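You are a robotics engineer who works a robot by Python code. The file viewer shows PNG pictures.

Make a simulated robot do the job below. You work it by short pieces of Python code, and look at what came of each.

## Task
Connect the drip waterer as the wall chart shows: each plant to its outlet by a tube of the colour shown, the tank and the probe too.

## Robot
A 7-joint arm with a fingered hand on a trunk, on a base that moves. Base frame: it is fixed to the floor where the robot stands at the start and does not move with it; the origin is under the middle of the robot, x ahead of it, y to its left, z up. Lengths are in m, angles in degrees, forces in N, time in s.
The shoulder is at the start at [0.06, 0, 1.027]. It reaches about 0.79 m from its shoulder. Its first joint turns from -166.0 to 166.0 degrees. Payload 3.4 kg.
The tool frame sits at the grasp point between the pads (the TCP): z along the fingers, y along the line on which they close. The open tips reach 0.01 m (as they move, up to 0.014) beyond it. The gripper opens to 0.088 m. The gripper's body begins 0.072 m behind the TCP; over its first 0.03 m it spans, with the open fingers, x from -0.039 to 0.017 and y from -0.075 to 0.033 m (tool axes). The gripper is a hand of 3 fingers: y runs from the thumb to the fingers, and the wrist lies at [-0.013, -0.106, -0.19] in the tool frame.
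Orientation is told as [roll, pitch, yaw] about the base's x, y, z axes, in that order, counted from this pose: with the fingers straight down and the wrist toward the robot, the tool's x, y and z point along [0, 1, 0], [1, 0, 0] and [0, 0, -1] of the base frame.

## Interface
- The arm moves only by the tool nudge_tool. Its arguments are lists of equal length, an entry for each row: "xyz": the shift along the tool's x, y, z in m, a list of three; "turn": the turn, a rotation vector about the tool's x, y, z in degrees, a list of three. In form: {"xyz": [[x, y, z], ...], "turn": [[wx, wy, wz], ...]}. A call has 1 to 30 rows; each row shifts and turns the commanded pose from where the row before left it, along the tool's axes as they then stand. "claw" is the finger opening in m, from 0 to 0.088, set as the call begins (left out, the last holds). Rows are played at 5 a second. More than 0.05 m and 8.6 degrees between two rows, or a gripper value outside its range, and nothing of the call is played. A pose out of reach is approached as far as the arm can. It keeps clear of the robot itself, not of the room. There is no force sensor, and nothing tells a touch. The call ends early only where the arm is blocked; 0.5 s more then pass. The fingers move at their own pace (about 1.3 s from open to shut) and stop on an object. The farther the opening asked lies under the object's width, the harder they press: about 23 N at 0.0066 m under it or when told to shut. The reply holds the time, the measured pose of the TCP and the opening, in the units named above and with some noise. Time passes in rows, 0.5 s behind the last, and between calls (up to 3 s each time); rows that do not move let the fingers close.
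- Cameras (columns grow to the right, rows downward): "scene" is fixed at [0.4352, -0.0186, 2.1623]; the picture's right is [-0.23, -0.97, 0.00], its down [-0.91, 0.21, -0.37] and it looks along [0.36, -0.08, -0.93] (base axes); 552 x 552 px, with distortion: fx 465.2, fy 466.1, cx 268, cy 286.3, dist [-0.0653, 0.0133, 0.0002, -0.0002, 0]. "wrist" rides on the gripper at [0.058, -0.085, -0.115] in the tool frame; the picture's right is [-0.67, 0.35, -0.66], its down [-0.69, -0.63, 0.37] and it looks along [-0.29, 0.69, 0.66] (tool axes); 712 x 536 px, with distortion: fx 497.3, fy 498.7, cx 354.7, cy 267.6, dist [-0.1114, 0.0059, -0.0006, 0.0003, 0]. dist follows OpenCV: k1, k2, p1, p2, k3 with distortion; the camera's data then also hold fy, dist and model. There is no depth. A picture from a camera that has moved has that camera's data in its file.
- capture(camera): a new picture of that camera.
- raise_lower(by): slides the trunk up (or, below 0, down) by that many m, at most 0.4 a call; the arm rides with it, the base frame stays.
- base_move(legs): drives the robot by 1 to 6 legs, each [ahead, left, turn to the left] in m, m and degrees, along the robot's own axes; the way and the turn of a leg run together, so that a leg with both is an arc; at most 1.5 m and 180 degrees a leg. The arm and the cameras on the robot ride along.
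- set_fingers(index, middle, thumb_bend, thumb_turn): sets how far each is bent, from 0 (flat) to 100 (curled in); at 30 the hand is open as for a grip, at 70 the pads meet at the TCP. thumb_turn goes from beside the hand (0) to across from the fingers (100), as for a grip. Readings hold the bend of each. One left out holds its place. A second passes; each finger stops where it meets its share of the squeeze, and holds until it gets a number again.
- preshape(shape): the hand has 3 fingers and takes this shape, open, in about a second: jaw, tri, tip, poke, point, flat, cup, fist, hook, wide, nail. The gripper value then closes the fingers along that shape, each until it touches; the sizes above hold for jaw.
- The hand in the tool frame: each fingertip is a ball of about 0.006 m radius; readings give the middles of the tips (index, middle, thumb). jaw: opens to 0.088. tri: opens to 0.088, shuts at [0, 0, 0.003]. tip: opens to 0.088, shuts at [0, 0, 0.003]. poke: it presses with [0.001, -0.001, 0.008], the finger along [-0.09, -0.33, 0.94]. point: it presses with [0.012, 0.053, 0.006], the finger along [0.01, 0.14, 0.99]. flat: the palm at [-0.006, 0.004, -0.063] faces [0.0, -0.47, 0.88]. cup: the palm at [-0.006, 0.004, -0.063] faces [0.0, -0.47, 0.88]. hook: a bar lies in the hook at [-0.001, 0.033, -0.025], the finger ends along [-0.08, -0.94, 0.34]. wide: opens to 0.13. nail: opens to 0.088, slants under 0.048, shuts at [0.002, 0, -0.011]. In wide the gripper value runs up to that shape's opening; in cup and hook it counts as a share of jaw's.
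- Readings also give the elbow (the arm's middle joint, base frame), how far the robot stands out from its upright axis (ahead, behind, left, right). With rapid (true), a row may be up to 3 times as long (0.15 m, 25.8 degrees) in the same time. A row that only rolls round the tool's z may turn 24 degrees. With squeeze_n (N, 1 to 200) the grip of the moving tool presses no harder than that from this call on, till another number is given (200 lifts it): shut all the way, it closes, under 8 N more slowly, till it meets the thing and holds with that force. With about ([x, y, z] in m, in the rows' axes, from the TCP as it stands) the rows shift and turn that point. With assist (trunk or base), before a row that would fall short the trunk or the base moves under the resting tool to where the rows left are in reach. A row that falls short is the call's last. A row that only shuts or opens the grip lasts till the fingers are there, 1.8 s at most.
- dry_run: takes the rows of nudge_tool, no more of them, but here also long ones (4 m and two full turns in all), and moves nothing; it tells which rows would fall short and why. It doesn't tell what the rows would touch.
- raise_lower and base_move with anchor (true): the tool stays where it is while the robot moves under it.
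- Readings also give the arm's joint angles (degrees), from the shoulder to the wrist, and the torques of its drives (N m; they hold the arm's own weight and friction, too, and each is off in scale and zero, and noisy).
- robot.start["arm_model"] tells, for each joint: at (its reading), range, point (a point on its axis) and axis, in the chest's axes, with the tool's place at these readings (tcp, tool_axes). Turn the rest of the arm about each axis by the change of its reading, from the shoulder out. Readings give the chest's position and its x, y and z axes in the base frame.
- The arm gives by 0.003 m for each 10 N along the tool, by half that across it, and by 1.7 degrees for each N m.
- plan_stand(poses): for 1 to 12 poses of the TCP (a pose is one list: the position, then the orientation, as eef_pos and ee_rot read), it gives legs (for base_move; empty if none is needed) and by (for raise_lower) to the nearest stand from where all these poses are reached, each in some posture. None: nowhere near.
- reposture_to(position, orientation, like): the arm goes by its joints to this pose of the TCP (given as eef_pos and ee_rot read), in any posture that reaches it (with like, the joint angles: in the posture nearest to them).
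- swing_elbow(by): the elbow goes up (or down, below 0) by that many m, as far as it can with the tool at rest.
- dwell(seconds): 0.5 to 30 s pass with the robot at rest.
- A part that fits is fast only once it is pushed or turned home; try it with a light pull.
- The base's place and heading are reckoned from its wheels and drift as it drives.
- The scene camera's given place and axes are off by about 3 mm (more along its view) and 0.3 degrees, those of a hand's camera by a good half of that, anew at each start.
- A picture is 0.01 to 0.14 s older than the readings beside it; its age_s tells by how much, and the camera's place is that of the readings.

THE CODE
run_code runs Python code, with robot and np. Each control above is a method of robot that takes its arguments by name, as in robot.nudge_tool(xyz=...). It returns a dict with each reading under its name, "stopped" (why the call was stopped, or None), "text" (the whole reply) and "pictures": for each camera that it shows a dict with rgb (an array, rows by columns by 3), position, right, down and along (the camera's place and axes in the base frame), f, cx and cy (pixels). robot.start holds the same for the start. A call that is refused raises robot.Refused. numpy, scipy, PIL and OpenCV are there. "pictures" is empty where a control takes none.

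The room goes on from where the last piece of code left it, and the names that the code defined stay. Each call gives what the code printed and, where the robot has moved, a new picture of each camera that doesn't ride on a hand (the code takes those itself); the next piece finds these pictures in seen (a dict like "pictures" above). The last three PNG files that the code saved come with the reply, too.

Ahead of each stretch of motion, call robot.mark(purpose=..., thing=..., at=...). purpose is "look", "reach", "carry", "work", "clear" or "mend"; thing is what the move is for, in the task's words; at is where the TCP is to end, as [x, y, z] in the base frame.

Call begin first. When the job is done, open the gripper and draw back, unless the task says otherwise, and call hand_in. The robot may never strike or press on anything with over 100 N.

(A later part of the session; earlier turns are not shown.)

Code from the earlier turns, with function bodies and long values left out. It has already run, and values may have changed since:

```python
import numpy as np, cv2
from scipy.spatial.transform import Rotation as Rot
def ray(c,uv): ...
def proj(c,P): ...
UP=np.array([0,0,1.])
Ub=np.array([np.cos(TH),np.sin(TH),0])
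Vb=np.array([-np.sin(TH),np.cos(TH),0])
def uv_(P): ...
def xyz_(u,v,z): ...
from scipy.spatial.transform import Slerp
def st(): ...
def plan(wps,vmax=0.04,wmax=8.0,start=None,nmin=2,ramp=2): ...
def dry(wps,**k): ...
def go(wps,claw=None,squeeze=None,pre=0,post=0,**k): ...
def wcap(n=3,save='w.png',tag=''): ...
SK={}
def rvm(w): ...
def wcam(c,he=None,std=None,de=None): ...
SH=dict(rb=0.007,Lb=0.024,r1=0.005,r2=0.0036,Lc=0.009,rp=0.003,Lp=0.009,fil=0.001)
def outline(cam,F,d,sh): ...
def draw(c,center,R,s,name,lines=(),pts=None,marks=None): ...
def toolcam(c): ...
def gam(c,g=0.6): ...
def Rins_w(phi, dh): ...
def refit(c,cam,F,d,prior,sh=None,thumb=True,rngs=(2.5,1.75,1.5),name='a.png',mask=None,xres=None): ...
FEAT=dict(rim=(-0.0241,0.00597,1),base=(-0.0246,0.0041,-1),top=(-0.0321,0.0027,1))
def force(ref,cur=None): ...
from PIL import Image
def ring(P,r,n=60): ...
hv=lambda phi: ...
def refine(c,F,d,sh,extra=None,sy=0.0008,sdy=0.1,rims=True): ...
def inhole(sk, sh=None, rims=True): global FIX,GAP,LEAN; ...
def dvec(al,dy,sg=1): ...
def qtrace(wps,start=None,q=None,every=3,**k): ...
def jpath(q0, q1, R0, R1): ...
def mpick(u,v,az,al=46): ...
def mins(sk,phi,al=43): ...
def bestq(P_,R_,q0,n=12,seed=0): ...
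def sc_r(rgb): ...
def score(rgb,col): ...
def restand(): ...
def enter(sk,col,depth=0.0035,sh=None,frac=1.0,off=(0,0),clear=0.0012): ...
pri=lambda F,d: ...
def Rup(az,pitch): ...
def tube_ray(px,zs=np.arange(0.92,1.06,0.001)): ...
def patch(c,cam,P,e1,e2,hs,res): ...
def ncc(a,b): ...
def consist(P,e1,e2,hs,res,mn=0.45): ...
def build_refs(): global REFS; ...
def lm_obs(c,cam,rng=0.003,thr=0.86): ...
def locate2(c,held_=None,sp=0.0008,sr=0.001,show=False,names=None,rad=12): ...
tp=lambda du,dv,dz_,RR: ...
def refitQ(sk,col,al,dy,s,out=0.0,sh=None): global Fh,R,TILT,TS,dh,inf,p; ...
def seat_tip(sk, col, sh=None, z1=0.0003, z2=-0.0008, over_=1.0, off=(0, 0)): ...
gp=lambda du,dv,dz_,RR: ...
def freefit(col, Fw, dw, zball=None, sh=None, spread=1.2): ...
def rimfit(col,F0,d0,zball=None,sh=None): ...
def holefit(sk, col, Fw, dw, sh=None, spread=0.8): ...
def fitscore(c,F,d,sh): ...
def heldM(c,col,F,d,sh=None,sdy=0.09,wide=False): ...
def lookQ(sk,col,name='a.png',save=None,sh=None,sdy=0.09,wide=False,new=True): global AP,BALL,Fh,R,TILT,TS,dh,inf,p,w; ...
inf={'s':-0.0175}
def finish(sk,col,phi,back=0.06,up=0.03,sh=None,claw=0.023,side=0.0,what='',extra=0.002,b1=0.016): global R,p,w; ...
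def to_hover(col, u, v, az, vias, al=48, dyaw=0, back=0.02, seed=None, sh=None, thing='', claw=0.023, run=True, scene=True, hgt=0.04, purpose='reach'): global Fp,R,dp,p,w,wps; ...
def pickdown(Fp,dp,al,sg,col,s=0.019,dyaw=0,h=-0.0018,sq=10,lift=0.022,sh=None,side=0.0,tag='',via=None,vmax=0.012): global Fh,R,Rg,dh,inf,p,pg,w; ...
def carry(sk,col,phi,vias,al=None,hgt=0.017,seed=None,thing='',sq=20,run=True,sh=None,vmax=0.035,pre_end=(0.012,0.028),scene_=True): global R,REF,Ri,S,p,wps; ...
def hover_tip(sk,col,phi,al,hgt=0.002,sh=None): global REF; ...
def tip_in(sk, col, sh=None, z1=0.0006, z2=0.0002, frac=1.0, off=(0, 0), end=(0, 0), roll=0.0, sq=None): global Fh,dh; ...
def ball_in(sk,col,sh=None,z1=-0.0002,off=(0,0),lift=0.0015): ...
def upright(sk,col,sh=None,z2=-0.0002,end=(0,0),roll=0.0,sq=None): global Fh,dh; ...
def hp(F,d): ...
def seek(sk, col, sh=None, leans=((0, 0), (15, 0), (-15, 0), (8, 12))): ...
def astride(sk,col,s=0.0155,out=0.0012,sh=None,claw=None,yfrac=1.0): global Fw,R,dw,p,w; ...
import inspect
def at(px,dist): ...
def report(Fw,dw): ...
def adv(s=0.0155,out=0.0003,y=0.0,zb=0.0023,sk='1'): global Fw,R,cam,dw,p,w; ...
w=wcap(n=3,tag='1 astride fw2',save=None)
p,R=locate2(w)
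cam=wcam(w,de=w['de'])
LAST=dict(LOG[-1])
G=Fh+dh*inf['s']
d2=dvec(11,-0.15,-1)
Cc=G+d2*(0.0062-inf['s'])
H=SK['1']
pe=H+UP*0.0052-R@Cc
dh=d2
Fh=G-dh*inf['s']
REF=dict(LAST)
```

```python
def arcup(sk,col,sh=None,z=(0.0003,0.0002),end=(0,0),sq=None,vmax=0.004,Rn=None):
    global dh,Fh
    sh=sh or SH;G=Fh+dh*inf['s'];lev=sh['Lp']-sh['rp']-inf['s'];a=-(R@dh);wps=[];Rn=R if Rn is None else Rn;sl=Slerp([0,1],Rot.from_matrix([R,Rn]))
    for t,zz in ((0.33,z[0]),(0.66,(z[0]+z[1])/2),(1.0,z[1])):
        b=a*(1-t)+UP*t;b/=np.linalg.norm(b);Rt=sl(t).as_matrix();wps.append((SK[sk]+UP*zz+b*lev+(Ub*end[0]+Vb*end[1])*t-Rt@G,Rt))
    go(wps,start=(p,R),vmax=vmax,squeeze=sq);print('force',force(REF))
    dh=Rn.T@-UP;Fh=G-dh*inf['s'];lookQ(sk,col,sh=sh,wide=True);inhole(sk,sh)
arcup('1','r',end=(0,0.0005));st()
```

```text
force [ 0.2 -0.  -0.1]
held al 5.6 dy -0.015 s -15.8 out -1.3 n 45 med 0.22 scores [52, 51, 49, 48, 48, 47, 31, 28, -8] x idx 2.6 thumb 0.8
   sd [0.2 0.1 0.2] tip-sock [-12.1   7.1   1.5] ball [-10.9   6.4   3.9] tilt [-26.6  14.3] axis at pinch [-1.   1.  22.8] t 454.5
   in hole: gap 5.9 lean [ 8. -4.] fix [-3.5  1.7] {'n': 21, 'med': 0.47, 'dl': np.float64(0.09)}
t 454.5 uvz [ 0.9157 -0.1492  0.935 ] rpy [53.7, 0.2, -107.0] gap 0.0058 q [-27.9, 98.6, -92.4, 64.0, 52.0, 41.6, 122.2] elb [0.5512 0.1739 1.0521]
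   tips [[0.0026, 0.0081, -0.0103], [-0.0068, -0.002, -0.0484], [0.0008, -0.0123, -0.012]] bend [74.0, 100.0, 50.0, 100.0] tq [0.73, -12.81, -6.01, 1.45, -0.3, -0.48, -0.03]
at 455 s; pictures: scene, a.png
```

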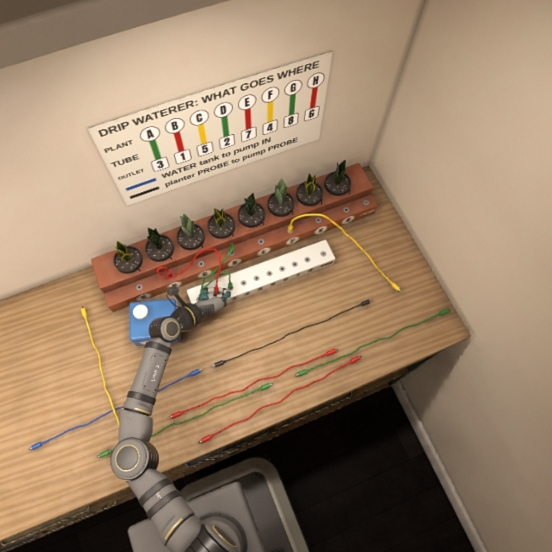

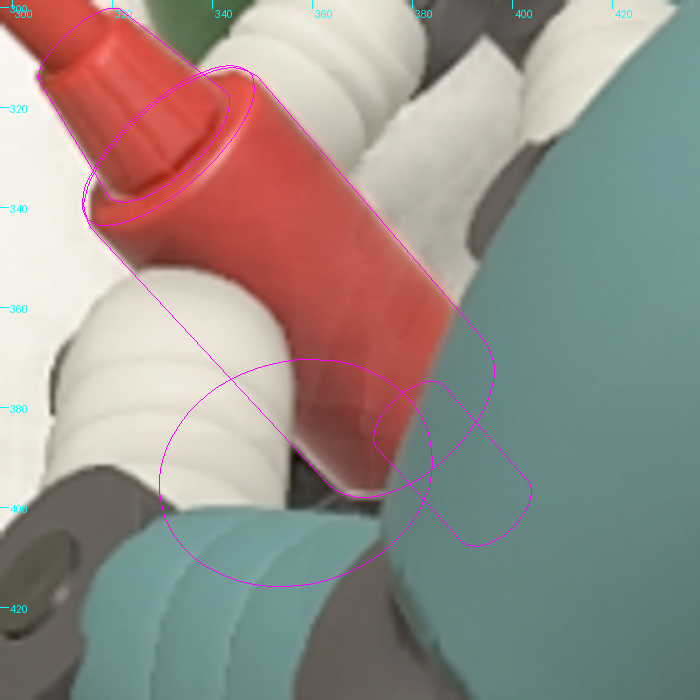

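```python
Cc=Fh+dh*0.0062;Rn=Rins_w(6,dvec(26,0,-1));pe=SK['1']+UP*0.007-Rn@Cc
Rm=Slerp([0,1],Rot.from_matrix([R,Rn]))(0.5).as_matrix();Rm=Rins_w(-10,dvec(33,0,-1));G=Fh+dh*inf['s']
pm=((p+R@G)+(pe+Rn@G))/2+UP*0.003-Rm@G
wps=[(pm,Rm),(pe,Rn)];r=dry(wps,start=(p,R),vmax=0.008,wmax=5);qtrace(wps,start=(p,R),vmax=0.008,wmax=5)
if 'every row' in r['text']:
    go(wps,start=(p,R),vmax=0.008,wmax=5,squeeze=18,claw=0.0);st();lookQ('1','r',sdy=0.15,wide=True,save='w.png');REF=dict(LAST)
```

```text
9 rows: every row is in reach
fingertips at the last pose, as now bent (base frame): [[0.934, 0.003, 0.948], [0.893, 0.002, 0.956], [0.926, 0.022, 0.947]]
0 [ 0.917 -0.147  0.935] [-29  98 -91  66  53  39 120] 0.0 cam [ 0.899 -0.045  1.05 ]
3 [ 0.921 -0.145  0.94 ] [-31  88 -79  78  61  17  96] 0.0 cam [ 0.877 -0.049  1.052]
6 [ 0.926 -0.143  0.941] [-10  59 -36  85  40 -18  73] 0.0 cam [ 0.851 -0.06   1.047]
8 [ 0.928 -0.142  0.941] [ -2  56 -27  87  24 -24  79] 0.0 cam [ 0.842 -0.066  1.043]
t 457.3 uvz [ 0.9273 -0.146   0.9404] rpy [64.3, -0.4, -74.5] gap 0.0003 q [-2.9, 56.3, -28.1, 86.6, 23.6, -24.6, 80.7] elb [0.5379 0.0787 1.2076]
   tips [[0.0046, 0.0013, -0.0122], [-0.0067, -0.0014, -0.0489], [0.0023, -0.0066, -0.0114]] bend [77.0, 100.0, 52.0, 100.0] tq [1.72, -12.89, -2.7, -3.87, -0.04, -0.73, 0.01]
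held al 21.0 dy 0.154 s -19.6 out -11.3 n 11 med 0.18 scores [3, 2, 2, 2, 0, -2, -2, -3, -4] x idx 4.6 thumb 2.3
   sd [0.2 0.2 0.2] tip-sock [-4.5 -4.9  1.7] ball [-4.4 -4.4  4.4] tilt [-3.7 -9.7] axis at pinch [-2.7 -0.1 29.8] t 457.3
at 458 s; pictures: scene, w.png, a.png
```

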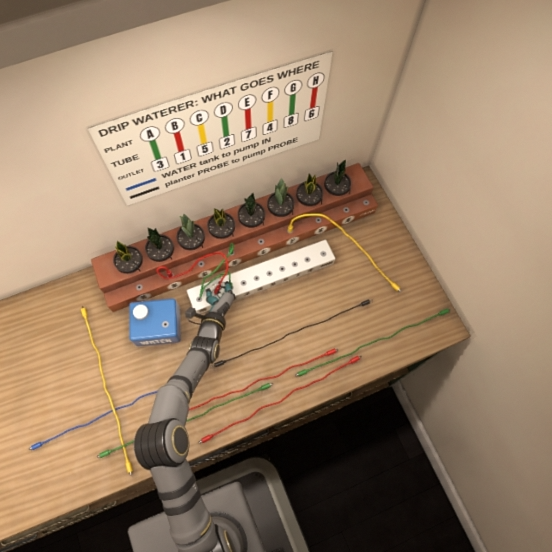

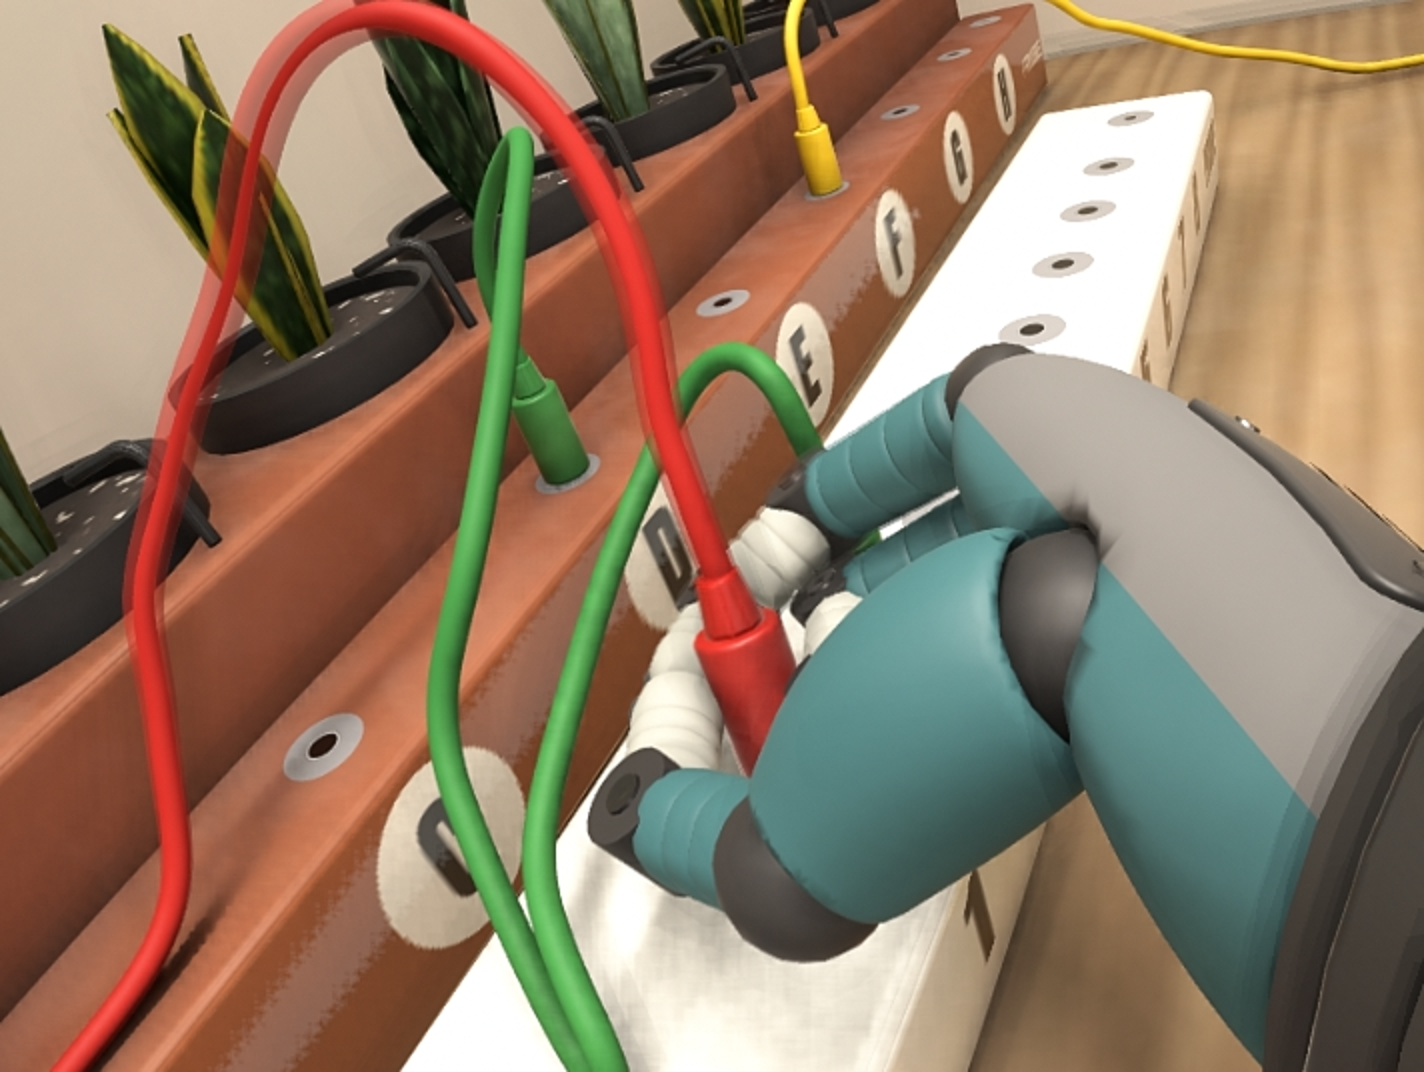

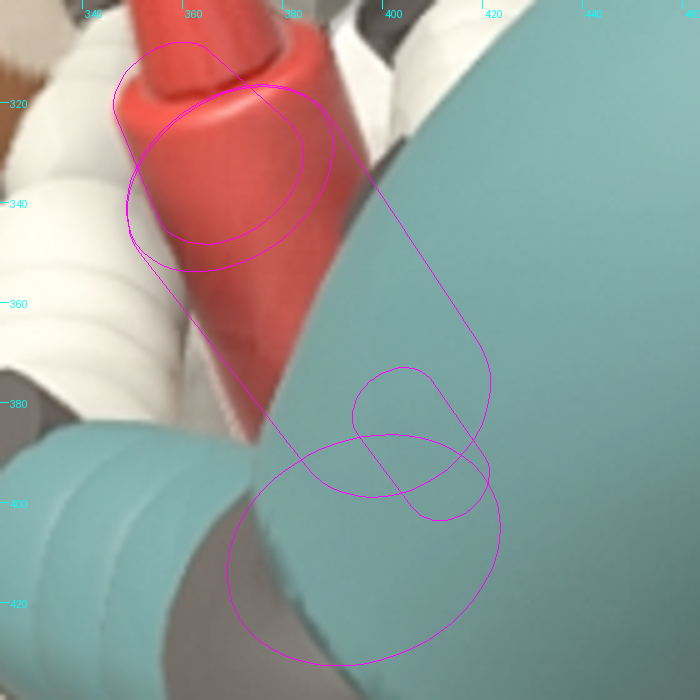

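```python
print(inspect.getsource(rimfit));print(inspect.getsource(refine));print(FEAT)
w=wcap(n=1,save=None);w=wcap(n=4,tag='1 caged',save=None);p,R=locate2(w);cam=wcam(w,de=w['de'])
up=[proj(cam,np.array([SK['1']+UP*z for z in np.linspace(0,0.04,9)]))]
draw(gam(w,0.7),np.array([375,340]),75,7,'a.png',[proj(cam,ring(SK['1'],0.009)),proj(cam,ring(SK['1'],0.0033))]+up)
```

```text
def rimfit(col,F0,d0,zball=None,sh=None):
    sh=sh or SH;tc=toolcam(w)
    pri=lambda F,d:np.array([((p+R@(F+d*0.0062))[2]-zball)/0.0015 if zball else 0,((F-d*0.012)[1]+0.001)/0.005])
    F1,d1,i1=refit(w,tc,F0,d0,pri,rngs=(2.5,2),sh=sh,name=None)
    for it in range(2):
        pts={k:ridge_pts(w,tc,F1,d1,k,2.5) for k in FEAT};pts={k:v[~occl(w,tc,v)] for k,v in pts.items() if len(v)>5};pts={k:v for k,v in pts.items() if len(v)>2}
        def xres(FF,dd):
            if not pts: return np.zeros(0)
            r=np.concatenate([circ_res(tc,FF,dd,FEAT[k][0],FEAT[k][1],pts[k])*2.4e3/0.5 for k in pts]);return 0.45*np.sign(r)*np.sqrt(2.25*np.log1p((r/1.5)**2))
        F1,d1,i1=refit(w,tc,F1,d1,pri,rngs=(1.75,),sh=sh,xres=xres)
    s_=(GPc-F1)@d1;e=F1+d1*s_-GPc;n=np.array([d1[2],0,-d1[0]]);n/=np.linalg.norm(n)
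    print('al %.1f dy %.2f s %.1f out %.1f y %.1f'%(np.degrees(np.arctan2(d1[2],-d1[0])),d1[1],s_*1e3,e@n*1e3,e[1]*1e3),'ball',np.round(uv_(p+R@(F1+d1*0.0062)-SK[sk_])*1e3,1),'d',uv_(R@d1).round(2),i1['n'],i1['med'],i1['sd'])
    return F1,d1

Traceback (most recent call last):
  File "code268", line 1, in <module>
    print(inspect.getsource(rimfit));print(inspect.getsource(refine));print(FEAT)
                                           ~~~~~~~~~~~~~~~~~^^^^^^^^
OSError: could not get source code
at 458 s; pictures: none, as the robot has not moved
```

```python
w=wcap(n=1,save=None);w=wcap(n=4,tag='1 caged',save=None);p,R=locate2(w);cam=wcam(w,de=w['de'])
up=[proj(cam,np.array([SK['1']+UP*z for z in np.linspace(0,0.04,9)]))]
draw(gam(w,0.7),np.array([375,340]),75,7,'a.png',[proj(cam,ring(SK['1'],0.009)),proj(cam,ring(SK['1'],0.0033))]+up)
```

```text
at 458 s; pictures: a.png
```

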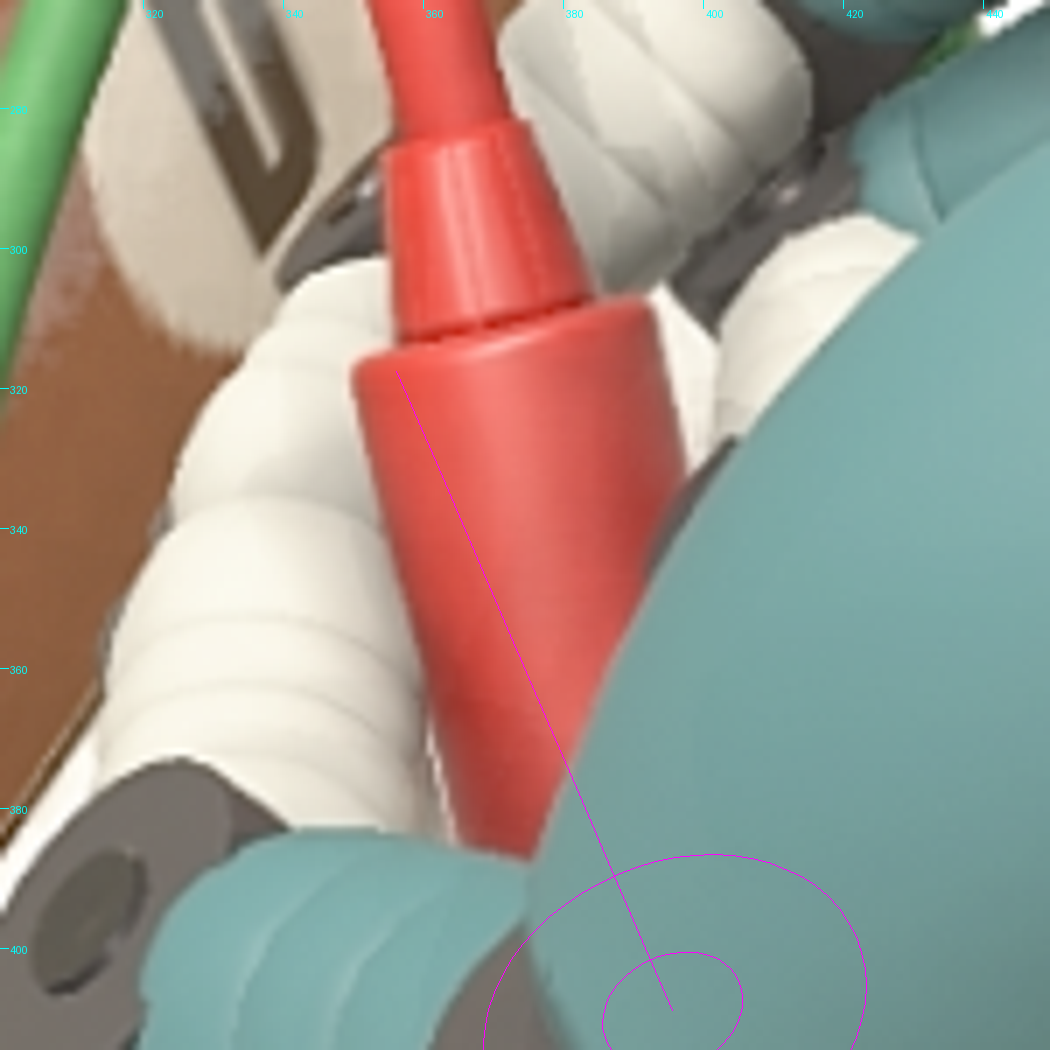

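```python
o=cam['position'];sk_='1'
def un(px):
    r_=ray(cam,np.array([px],float))[0];return r_/np.linalg.norm(r_)
r0=un([371,312]);Rr=o+r0*0.1447;r1=un([371+0.25*60,312+0.97*60]);t_=r1-r0*(r1@r0);t_/=np.linalg.norm(t_)
for ang in (0,8,16):
    d_=t_*np.cos(np.radians(ang))+r0*np.sin(np.radians(ang))
    F1,d1=rimfit('r',R.T@(Rr+d_*0.0243-p),R.T@d_);print('   ',fitscore(w,F1,d1,SH))
    if ang==8: Fh,dh=F1,d1
tc=toolcam(w);draw(gam(w,0.7),np.array([375,340]),75,7,'a.png',list(outline(tc,Fh,dh,SH))+[proj(cam,ring(SK['1'],0.0033))])
```

```text
al 5.6 dy -0.65 s -16.4 out -10.1 y 2.6 ball [-8.1  9.8 12.6] d [-0.32  0.62 -0.72] 33 0.2 [0.25 0.48 0.5  0.24 0.27]
    20.270956903319224
al 19.6 dy -0.41 s -16.2 out -9.9 y 2.6 ball [-3.5  4.8  7. ] d [-0.14  0.4  -0.91] 37 0.12 [0.16 0.34 0.34 0.69 0.94]
    23.618569354572788
al 20.2 dy -0.41 s -16.0 out -10.0 y 2.5 ball [-3.3  4.6  7. ] d [-0.13  0.39 -0.91] 36 0.13 [0.33 0.8  0.76 1.15 1.59]
    24.76100183996079
at 458 s; pictures: a.png
```

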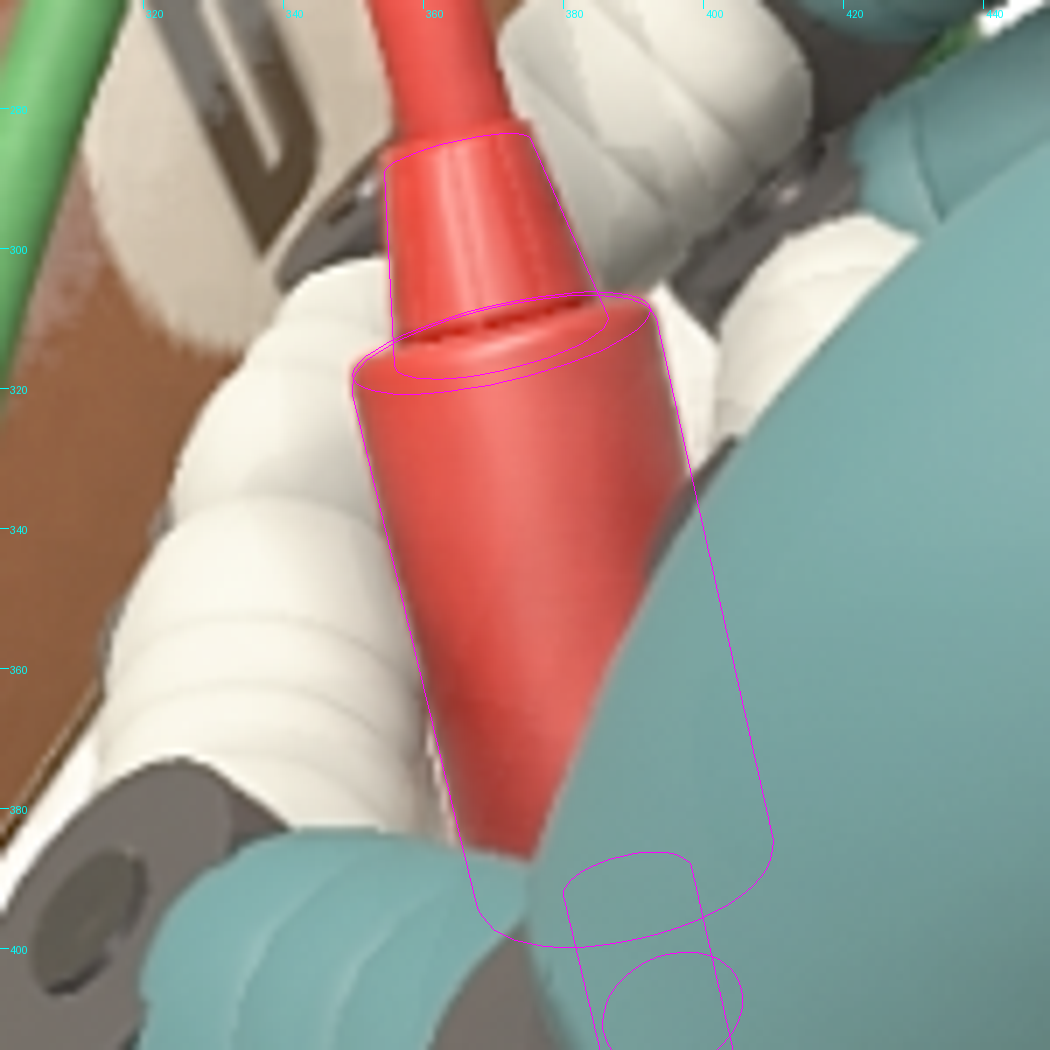

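```python
res=[]
for ang in (0,3,6,9):
    d_=t_*np.cos(np.radians(ang))+r0*np.sin(np.radians(ang))
    pri=lambda F,d:np.array([(np.degrees(np.arcsin(d@((F-d*0.0243-o)/np.linalg.norm(F-d*0.0243-o))))-ang)/0.2])
    F1,d1,i1=refit(w,cam,Rr+d_*0.0243,d_,pri,rngs=(2.5,2,1.5),name=None);report(F1,d1);print('  ',ang,i1['n'],i1['med'],fitscore(w,R.T@(F1-p),R.T@d1,SH));res.append((F1,d1))
ims=[draw(gam(w,0.7),np.array([371,305]),32,8,None,list(outline(cam,F1,d1,SH))) for F1,d1 in res]
ims=[np.array(i) for i in ims];Image.fromarray(np.vstack([np.hstack(ims[:2]),np.hstack(ims[2:])])).save('a.png')
```

```text
al 10.1 dy -0.59 s -16.5 out -10.2 y 2.5 ball [-7.   8.7 10.7] lean [ 15.8 -32.1]
   0 38 0.15 20.709628687664893
al 12.3 dy -0.56 s -16.4 out -10.1 y 2.5 ball [-6.3  7.9  9.8] lean [ 14.2 -30.3]
   3 43 0.18 21.877134863799338
al 14.4 dy -0.52 s -16.2 out -10.1 y 2.5 ball [-5.5  7.1  9.1] lean [ 12.5 -28.5]
   6 37 0.11 22.93870162118655
al 16.5 dy -0.49 s -16.2 out -9.9 y 2.6 ball [-4.7  6.3  8.2] lean [ 10.8 -26.6]
   9 43 0.13 23.7322578929801
at 458 s; pictures: a.png
```

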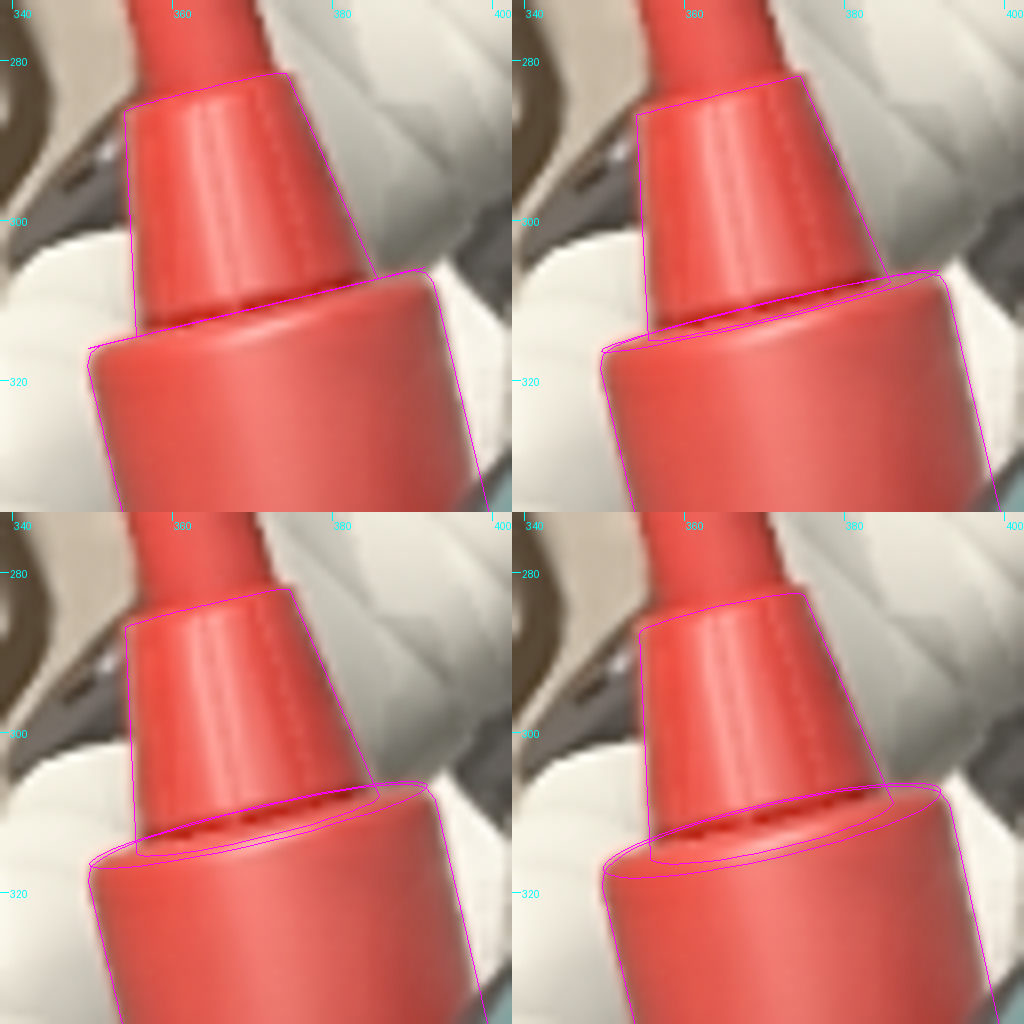

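```python
F1,d1=res[1];F2,d2=res[2];Fw=(F1*2+F2)/3;dw=(d1*2+d2);dw/=np.linalg.norm(dw);Fh,dh=R.T@(Fw-p),R.T@dw;Cc=Fh+dh*0.0062
def rolled(phi,al,roll): # roll>0: index side up
    return rvm(-hv(phi)*np.radians(roll))@Rins_w(phi,dvec(al,0,-1))
Rn=rolled(-36,37,8);print('y up',Rn[2,1],'plug d',uv_(Rn@dh));Rm=rolled(-15,32,4)
pe=SK['1']+UP*0.0058-Rn@Cc;pm=SK['1']+xyz_(-0.004,0.005,0)-xyz_(0,0,0)+UP*0.009-Rm@Cc
wps=[(pm,Rm),(pe,Rn)];r=dry(wps,start=(p,R),vmax=0.008,wmax=5);q=qtrace(wps,start=(p,R),vmax=0.008,wmax=5)
for pp,RR in plan(wps,start=(p,R),vmax=0.008,wmax=5)[2]:
    print([ (round(float(np.linalg.norm((pp+RR@np.array(a)-SK['2'])[:2])*1e3)),round(float((pp+RR@np.array(a)-SK['2'])[2]*1e3))) for a in ([0.004,0.014,-0.018],[0.004,0.022,-0.025],[0.004,0.028,-0.035])],'thumb',uv_(pp+RR@[0.002,-0.03,-0.016]),'palm',uv_(pp+RR@[-0.039,-0.06,-0.085]))
```

```text
y up 0.13917310096006547 plug d [-0.0204  0.551  -0.8343]
11 rows: every row is in reach
fingertips at the last pose, as now bent (base frame): [[0.934, -0.006, 0.944], [0.902, 0.014, 0.957], [0.935, 0.001, 0.942]]
0 [ 0.928 -0.144  0.94 ] [ -6  57 -31  86  29 -23  78] 0.1 cam [ 0.844 -0.063  1.043]
3 [ 0.927 -0.15   0.939] [-21  69 -52  79 100 -11  30] 0.0 cam [ 0.871 -0.051  1.043]
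6 [ 0.926 -0.157  0.937] [-10  66 -31  65 120 -37  -1] 0.1 cam [ 0.902 -0.045  1.041]
9 [ 0.924 -0.164  0.934] [ -3  77 -24  40 130 -60 -15] 0.0 cam [ 0.933 -0.049  1.037]
10 [ 0.924 -0.165  0.933] [ -1  80 -23  34 131 -64 -18] 0.0 cam [ 0.937 -0.05   1.036]
[(24, 32), (15, 35), (13, 40)] thumb [ 0.912  -0.1146  0.949 ] palm [ 0.8301 -0.0904  0.9426]
[(23, 32), (15, 36), (14, 40)] thumb [ 0.9139 -0.1154  0.9487] palm [ 0.8335 -0.0861  0.9436]
[(22, 32), (15, 36), (16, 41)] thumb [ 0.9163 -0.1165  0.9482] palm [ 0.8383 -0.0811  0.9446]
[(21, 32), (15, 36), (17, 41)] thumb [ 0.9187 -0.1179  0.9475] palm [ 0.8437 -0.0765  0.9453]
[(20, 32), (15, 36), (19, 42)] thumb [ 0.9211 -0.1195  0.9466] palm [ 0.8495 -0.0724  0.9458]
[(19, 32), (16, 36), (20, 42)] thumb [ 0.9235 -0.1215  0.9457] palm [ 0.8559 -0.0688  0.9461]
[(18, 31), (16, 36), (21, 42)] thumb [ 0.9259 -0.1237  0.9448] palm [ 0.8627 -0.0659  0.9463]
[(17, 31), (16, 36), (22, 42)] thumb [ 0.9282 -0.1262  0.9436] palm [ 0.8699 -0.0635  0.9462]
[(16, 30), (16, 35), (23, 42)] thumb [ 0.9305 -0.1289  0.9422] palm [ 0.8773 -0.0618  0.9458]
[(16, 30), (16, 35), (24, 41)] thumb [ 0.9322 -0.1313  0.9411] palm [ 0.8835 -0.0609  0.9453]
[(15, 29), (16, 34), (24, 41)] thumb [ 0.9331 -0.1326  0.9404] palm [ 0.8867 -0.0607  0.9449]
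at 458 s; pictures: scene
```

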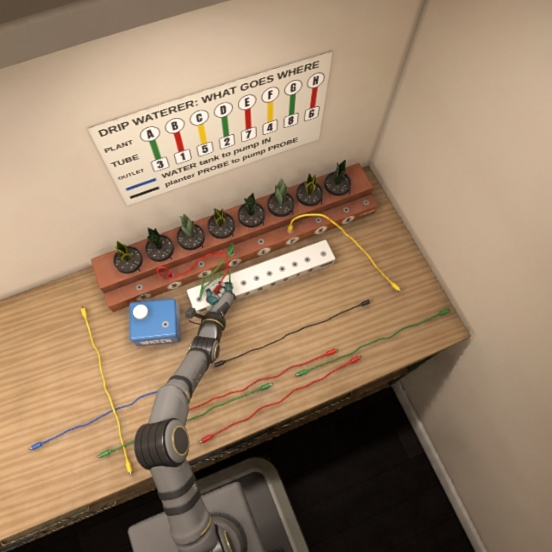

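```python
Rn=rolled(-35,37,5);Rm=rolled(-15,32,3)
pe=SK['1']+UP*0.0062+Vb*0.001-Rn@Cc;pm=SK['1']+Ub*-0.004+Vb*0.0055+UP*0.009-Rm@Cc
wps=[(pm,Rm),(pe,Rn)]
robot.mark(purpose='mend',thing='red tube plug at outlet 1',at=list(map(float,pe)))
go(wps,start=(p,R),vmax=0.008,wmax=3.5);st()
w=wcap(n=1,save=None);w=wcap(n=3,tag='1 caged2');p,R=locate2(w);cam=wcam(w,de=w['de']);tc=toolcam(w)
draw(gam(w,0.7),np.array([375,340]),75,7,'a.png',list(outline(tc,Fh,dh,SH))+[proj(cam,ring(SK['1'],0.0033))])
```

```text
t 461.6 uvz [ 0.9233 -0.1661  0.9334] rpy [52.9, -4.9, -115.2] gap 0.0003 q [-14.3, 103.3, -107.7, 40.1, 52.3, 60.3, 134.6] elb [0.5627 0.114  1.0366]
   tips [[0.004, 0.0005, -0.0111], [-0.0067, -0.0014, -0.0489], [0.0016, -0.0058, -0.0113]] bend [77.0, 100.0, 54.0, 100.0] tq [1.54, -13.87, -4.6, 2.41, -0.59, -0.08, 0.03]
at 462 s; pictures: scene, w.png, a.png
```

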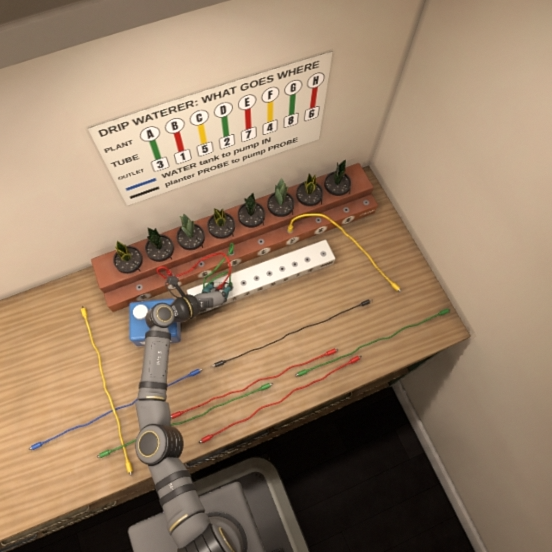

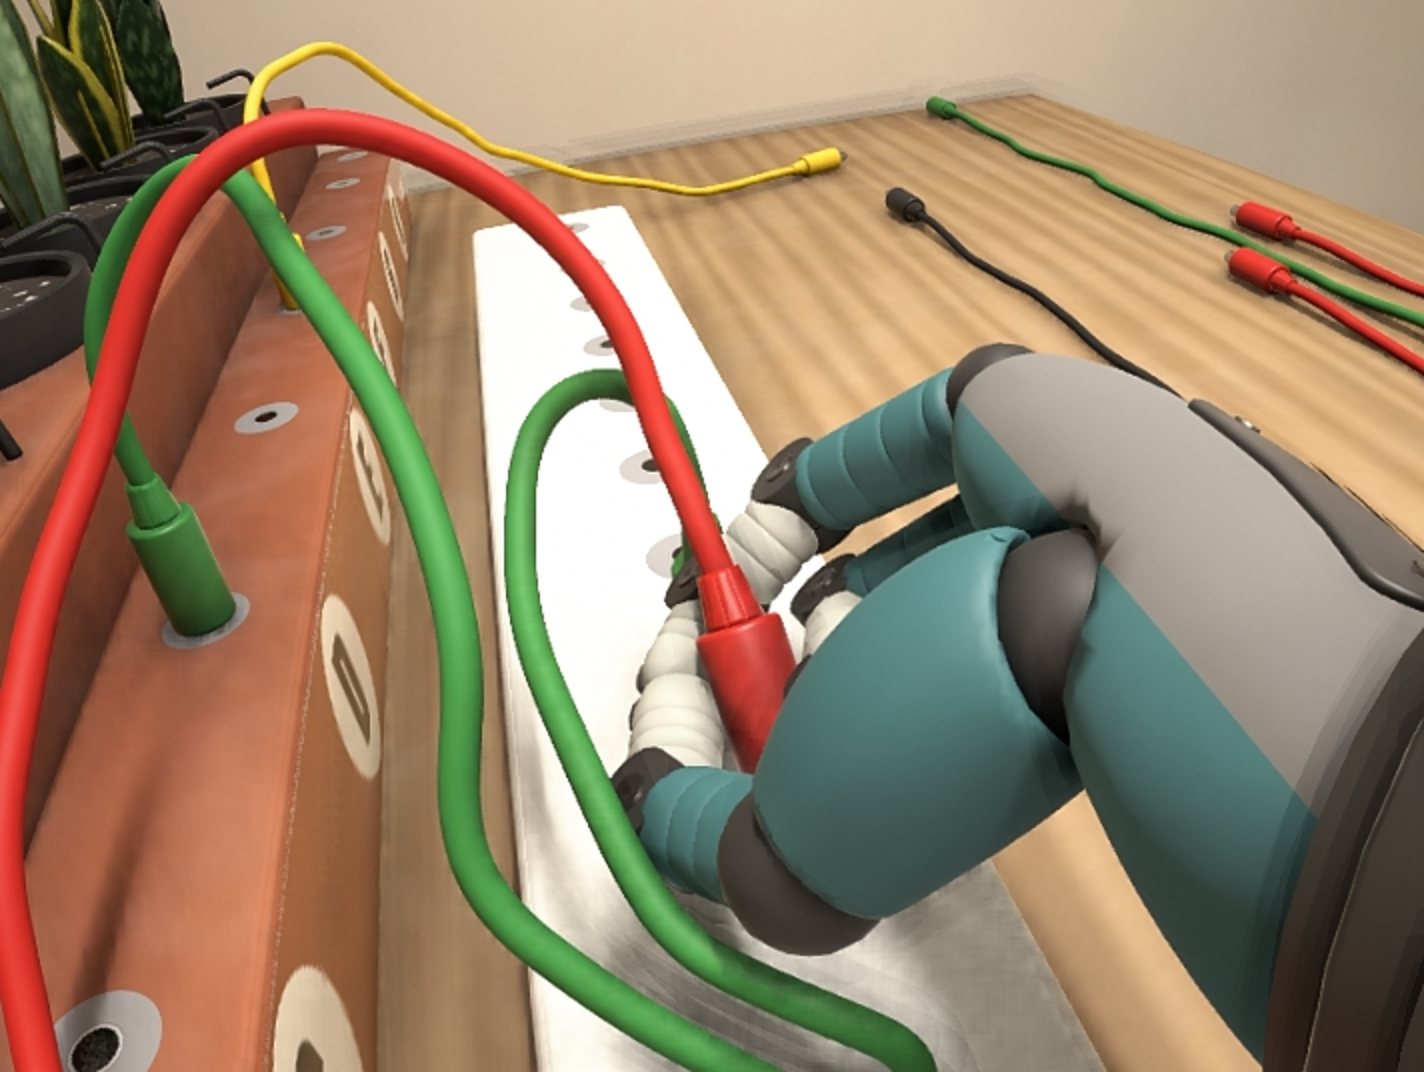

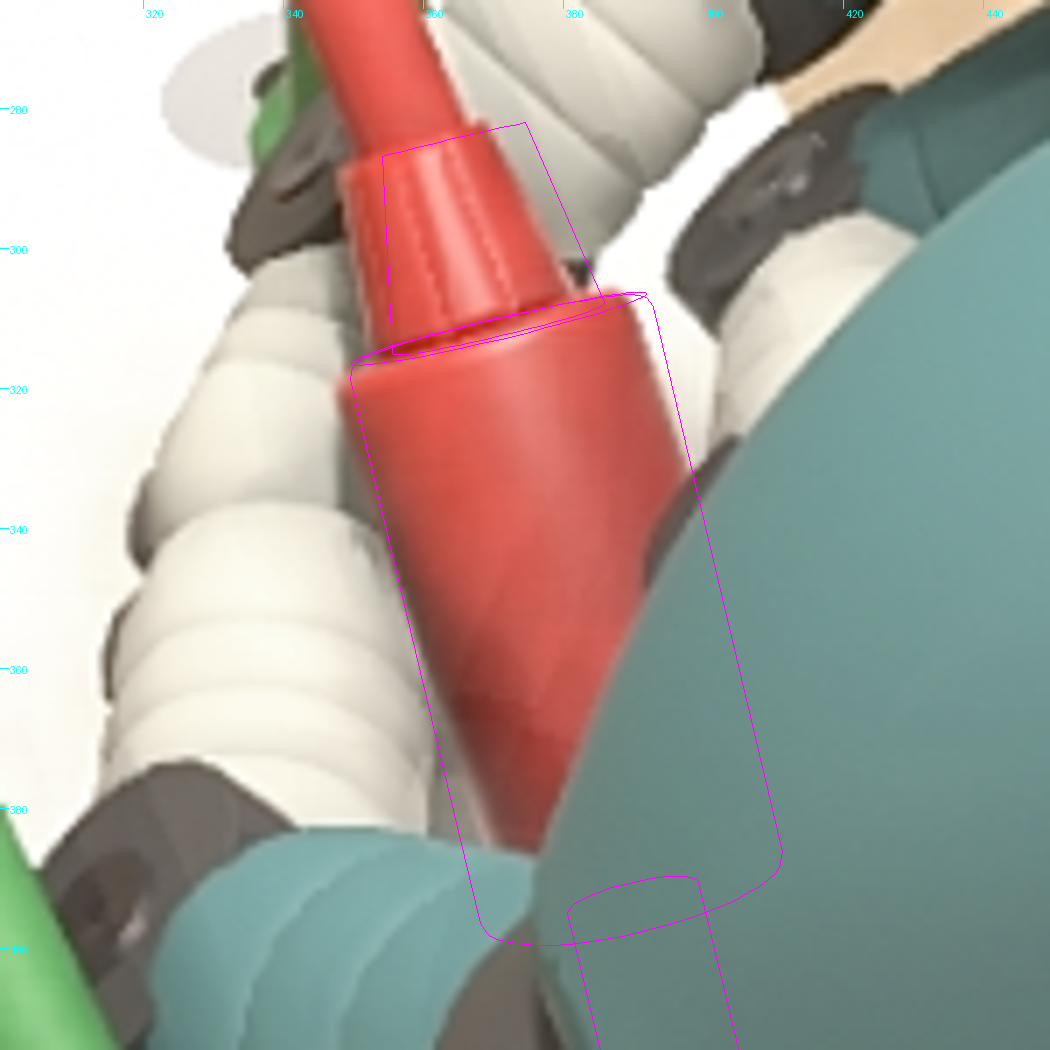

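```python
o=cam['position'];r0=un([368.3,313]);Rr=o+r0*0.1447;r1=un([368.3+0.34*60,313+0.94*60]);t_=r1-r0*(r1@r0);t_/=np.linalg.norm(t_)
res=[]
for ang in (0,3,6,9):
    d_=t_*np.cos(np.radians(ang))+r0*np.sin(np.radians(ang))
    pri=lambda F,d:np.array([(np.degrees(np.arcsin(d@((F-d*0.0243-o)/np.linalg.norm(F-d*0.0243-o))))-ang)/0.2])
    F1,d1,i1=refit(w,cam,Rr+d_*0.0243,d_,pri,rngs=(2.5,2,1.5),name=None);report(F1,d1);print('  ',ang,i1['n'],i1['med'],fitscore(w,R.T@(F1-p),R.T@d1,SH));res.append((F1,d1))
ims=[draw(gam(w,0.7),np.array([368,305]),32,8,None,list(outline(cam,F1,d1,SH))) for F1,d1 in res]
ims=[np.array(i) for i in ims];Image.fromarray(np.vstack([np.hstack(ims[:2]),np.hstack(ims[2:])])).save('a.png')
```

```text
al 4.2 dy -0.54 s -17.8 out -8.7 y 4.2 ball [-1.8  1.2  6.2] lean [  6.1 -37.4]
   0 36 0.19 18.467643830294335
al 6.5 dy -0.50 s -17.8 out -8.4 y 4.6 ball [-2.  -0.2  4.9] lean [  6.5 -35.1]
   3 33 0.15 16.289600222928307
al 8.7 dy -0.47 s -17.7 out -8.7 y 4.3 ball [-2.1 -1.   4.4] lean [  6.8 -32.7]
   6 34 0.19 14.908658846553926
al 10.8 dy -0.43 s -17.7 out -8.8 y 4.3 ball [-2.2 -2.   3.6] lean [  7.1 -30.2]
   9 36 0.18 14.432113499192416
at 462 s; pictures: a.png
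```

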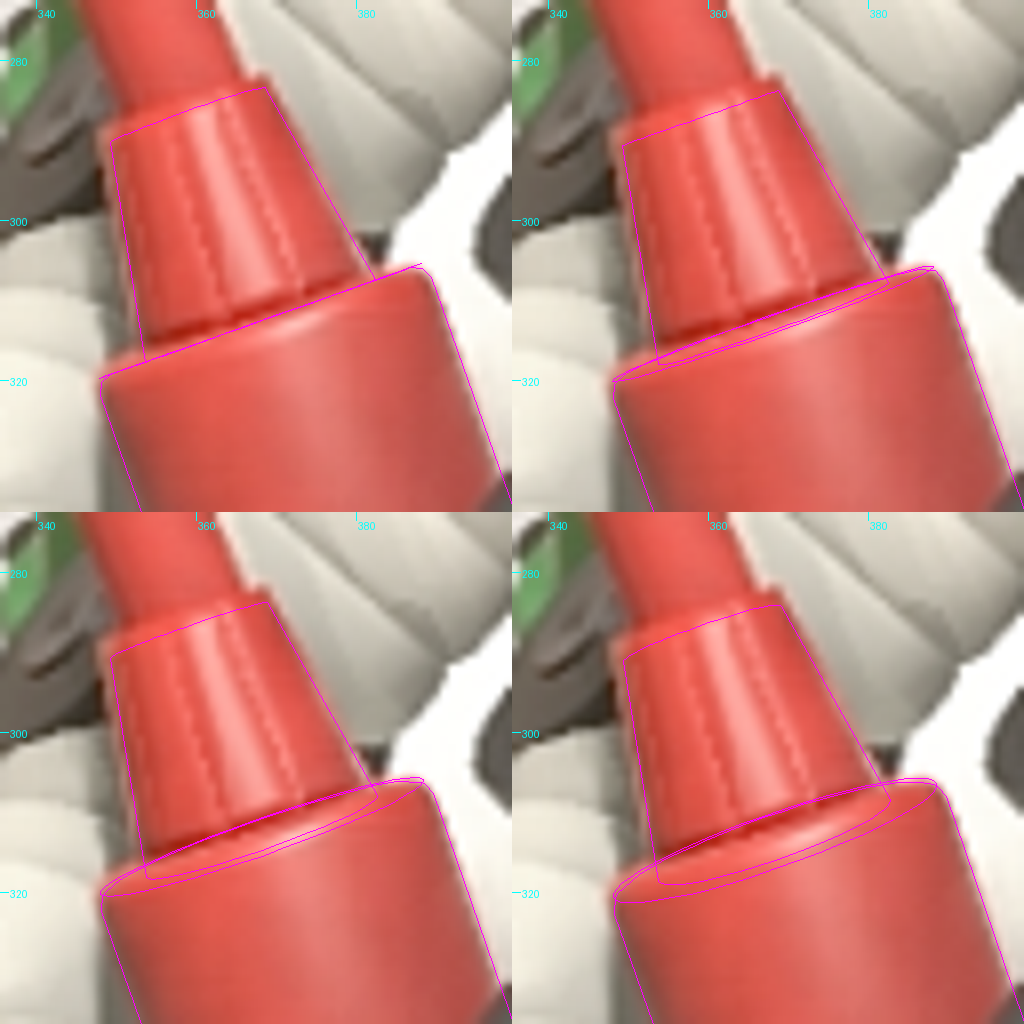

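```python
def chroma(c,col='r'):
    c2=dict(c);x=c['rgb'].astype(np.float32)
    k={'r':(x[...,0]-x[...,1])/(x[...,0]+15)}[col]
    c2['rgb']=np.repeat(np.clip(k*350,0,255)[...,None],3,2).astype(c['rgb'].dtype);return c2
wc=chroma(w);res=[]
for ang in (0,2,4,6):
    d_=t_*np.cos(np.radians(ang))+r0*np.sin(np.radians(ang))
    pri=lambda F,d:np.array([(np.degrees(np.arcsin(d@((F-d*0.0243-o)/np.linalg.norm(F-d*0.0243-o))))-ang)/0.2])
    F1,d1,i1=refit(wc,cam,Rr+d_*0.0243,d_,pri,rngs=(2.5,2,1.5),name=None);report(F1,d1);print('  ',ang,i1['n'],i1['med'],np.linalg.norm(F1-d1*0.0243-o));res.append((F1,d1))
ims=[draw(gam(w,0.7),np.array([368,305]),32,8,None,list(outline(cam,F1,d1,SH))) for F1,d1 in res]
ims=[np.array(i) for i in ims];Image.fromarray(np.vstack([np.hstack(ims[:2]),np.hstack(ims[2:])])).save('a.png')
```

```text
al 4.4 dy -0.54 s -17.6 out -9.4 y 3.5 ball [-1.5  1.9  7. ] lean [  6.1 -37.3]
   0 26 0.17 0.14555476798585437
al 7.2 dy -0.53 s -17.1 out -11.0 y 1.5 ball [-0.5  3.1  8. ] lean [  4.9 -35.7]
   2 29 0.13 0.142762673152284
al 7.4 dy -0.49 s -17.5 out -10.0 y 2.9 ball [-1.6  1.2  6.3] lean [  6.5 -34.2]
   4 23 0.12 0.14440402923448745
al 9.0 dy -0.47 s -17.3 out -10.0 y 2.9 ball [-1.6  0.5  5.8] lean [  6.6 -32.6]
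   6 24 0.07 0.1442623801520468
at 462 s; pictures: a.png
```

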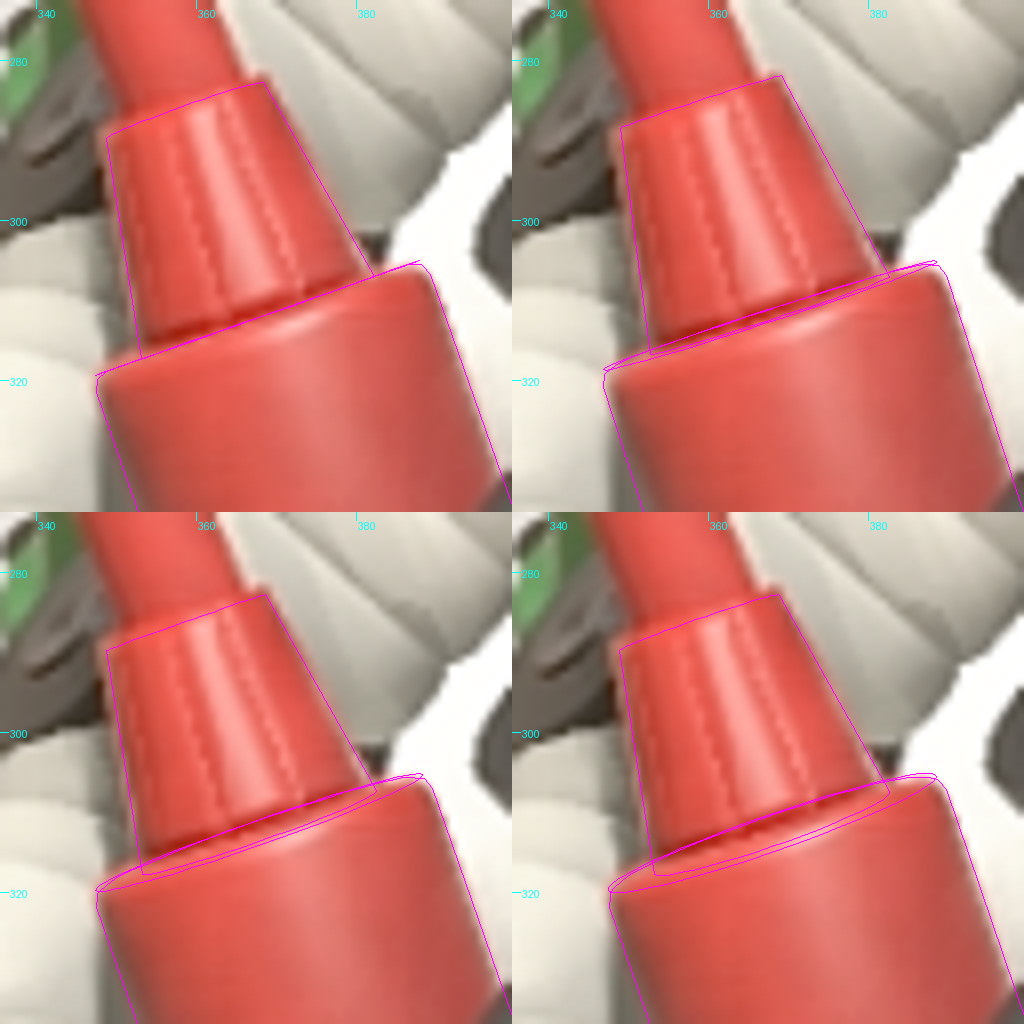

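```python
REF=dict(LAST);mv=Ub*0.002-Vb*0.0016
go([(p+mv-UP*0.002,R),(p+mv-UP*0.0055,R)],start=(p,R),vmax=0.004);st();print('force',force(REF))
w=wcap(n=3,tag='1 caged3',save=None);p,R=locate2(w);cam=wcam(w,de=w['de']);o=cam['position'];wc=chroma(w)
r0=un([368.3,313]);Rr=o+r0*0.1447;r1=un([368.3+0.34*60,313+0.94*60]);t_=r1-r0*(r1@r0);t_/=np.linalg.norm(t_);ang=3
d_=t_*np.cos(np.radians(ang))+r0*np.sin(np.radians(ang))
pri=lambda F,d:np.array([(np.degrees(np.arcsin(d@((F-d*0.0243-o)/np.linalg.norm(F-d*0.0243-o))))-ang)/0.2,(np.linalg.norm(F-d*0.0243-o)-0.1445)/0.0005])
Fw,dw,i1=refit(wc,cam,Rr+d_*0.0243,d_,pri,rngs=(3.5,2.5,2,1.5),name=None);report(Fw,dw)
draw(gam(w,0.7),np.array([372,330]),60,8,'a.png',list(outline(cam,Fw,dw,SH)))
```

```text
t 462.9 uvz [ 0.9271 -0.167   0.9272] rpy [52.9, -4.9, -115.2] gap 0.0003 q [-12.7, 103.4, -108.0, 37.2, 51.7, 60.8, 136.2] elb [0.5633 0.1099 1.039 ]
   tips [[0.0034, 0.001, -0.011], [-0.0067, -0.0014, -0.0489], [0.0007, -0.0061, -0.0113]] bend [77.0, 100.0, 54.0, 100.0] tq [1.03, -13.59, -4.12, 2.84, -0.53, -0.26, -0.05]
force [ 1.  -0.4 -0.6]
al 5.8 dy -0.50 s -17.6 out -10.1 y 3.0 ball [0.1 0.9 1.3] lean [  7.3 -35. ]
at 463 s; pictures: scene, a.png
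```

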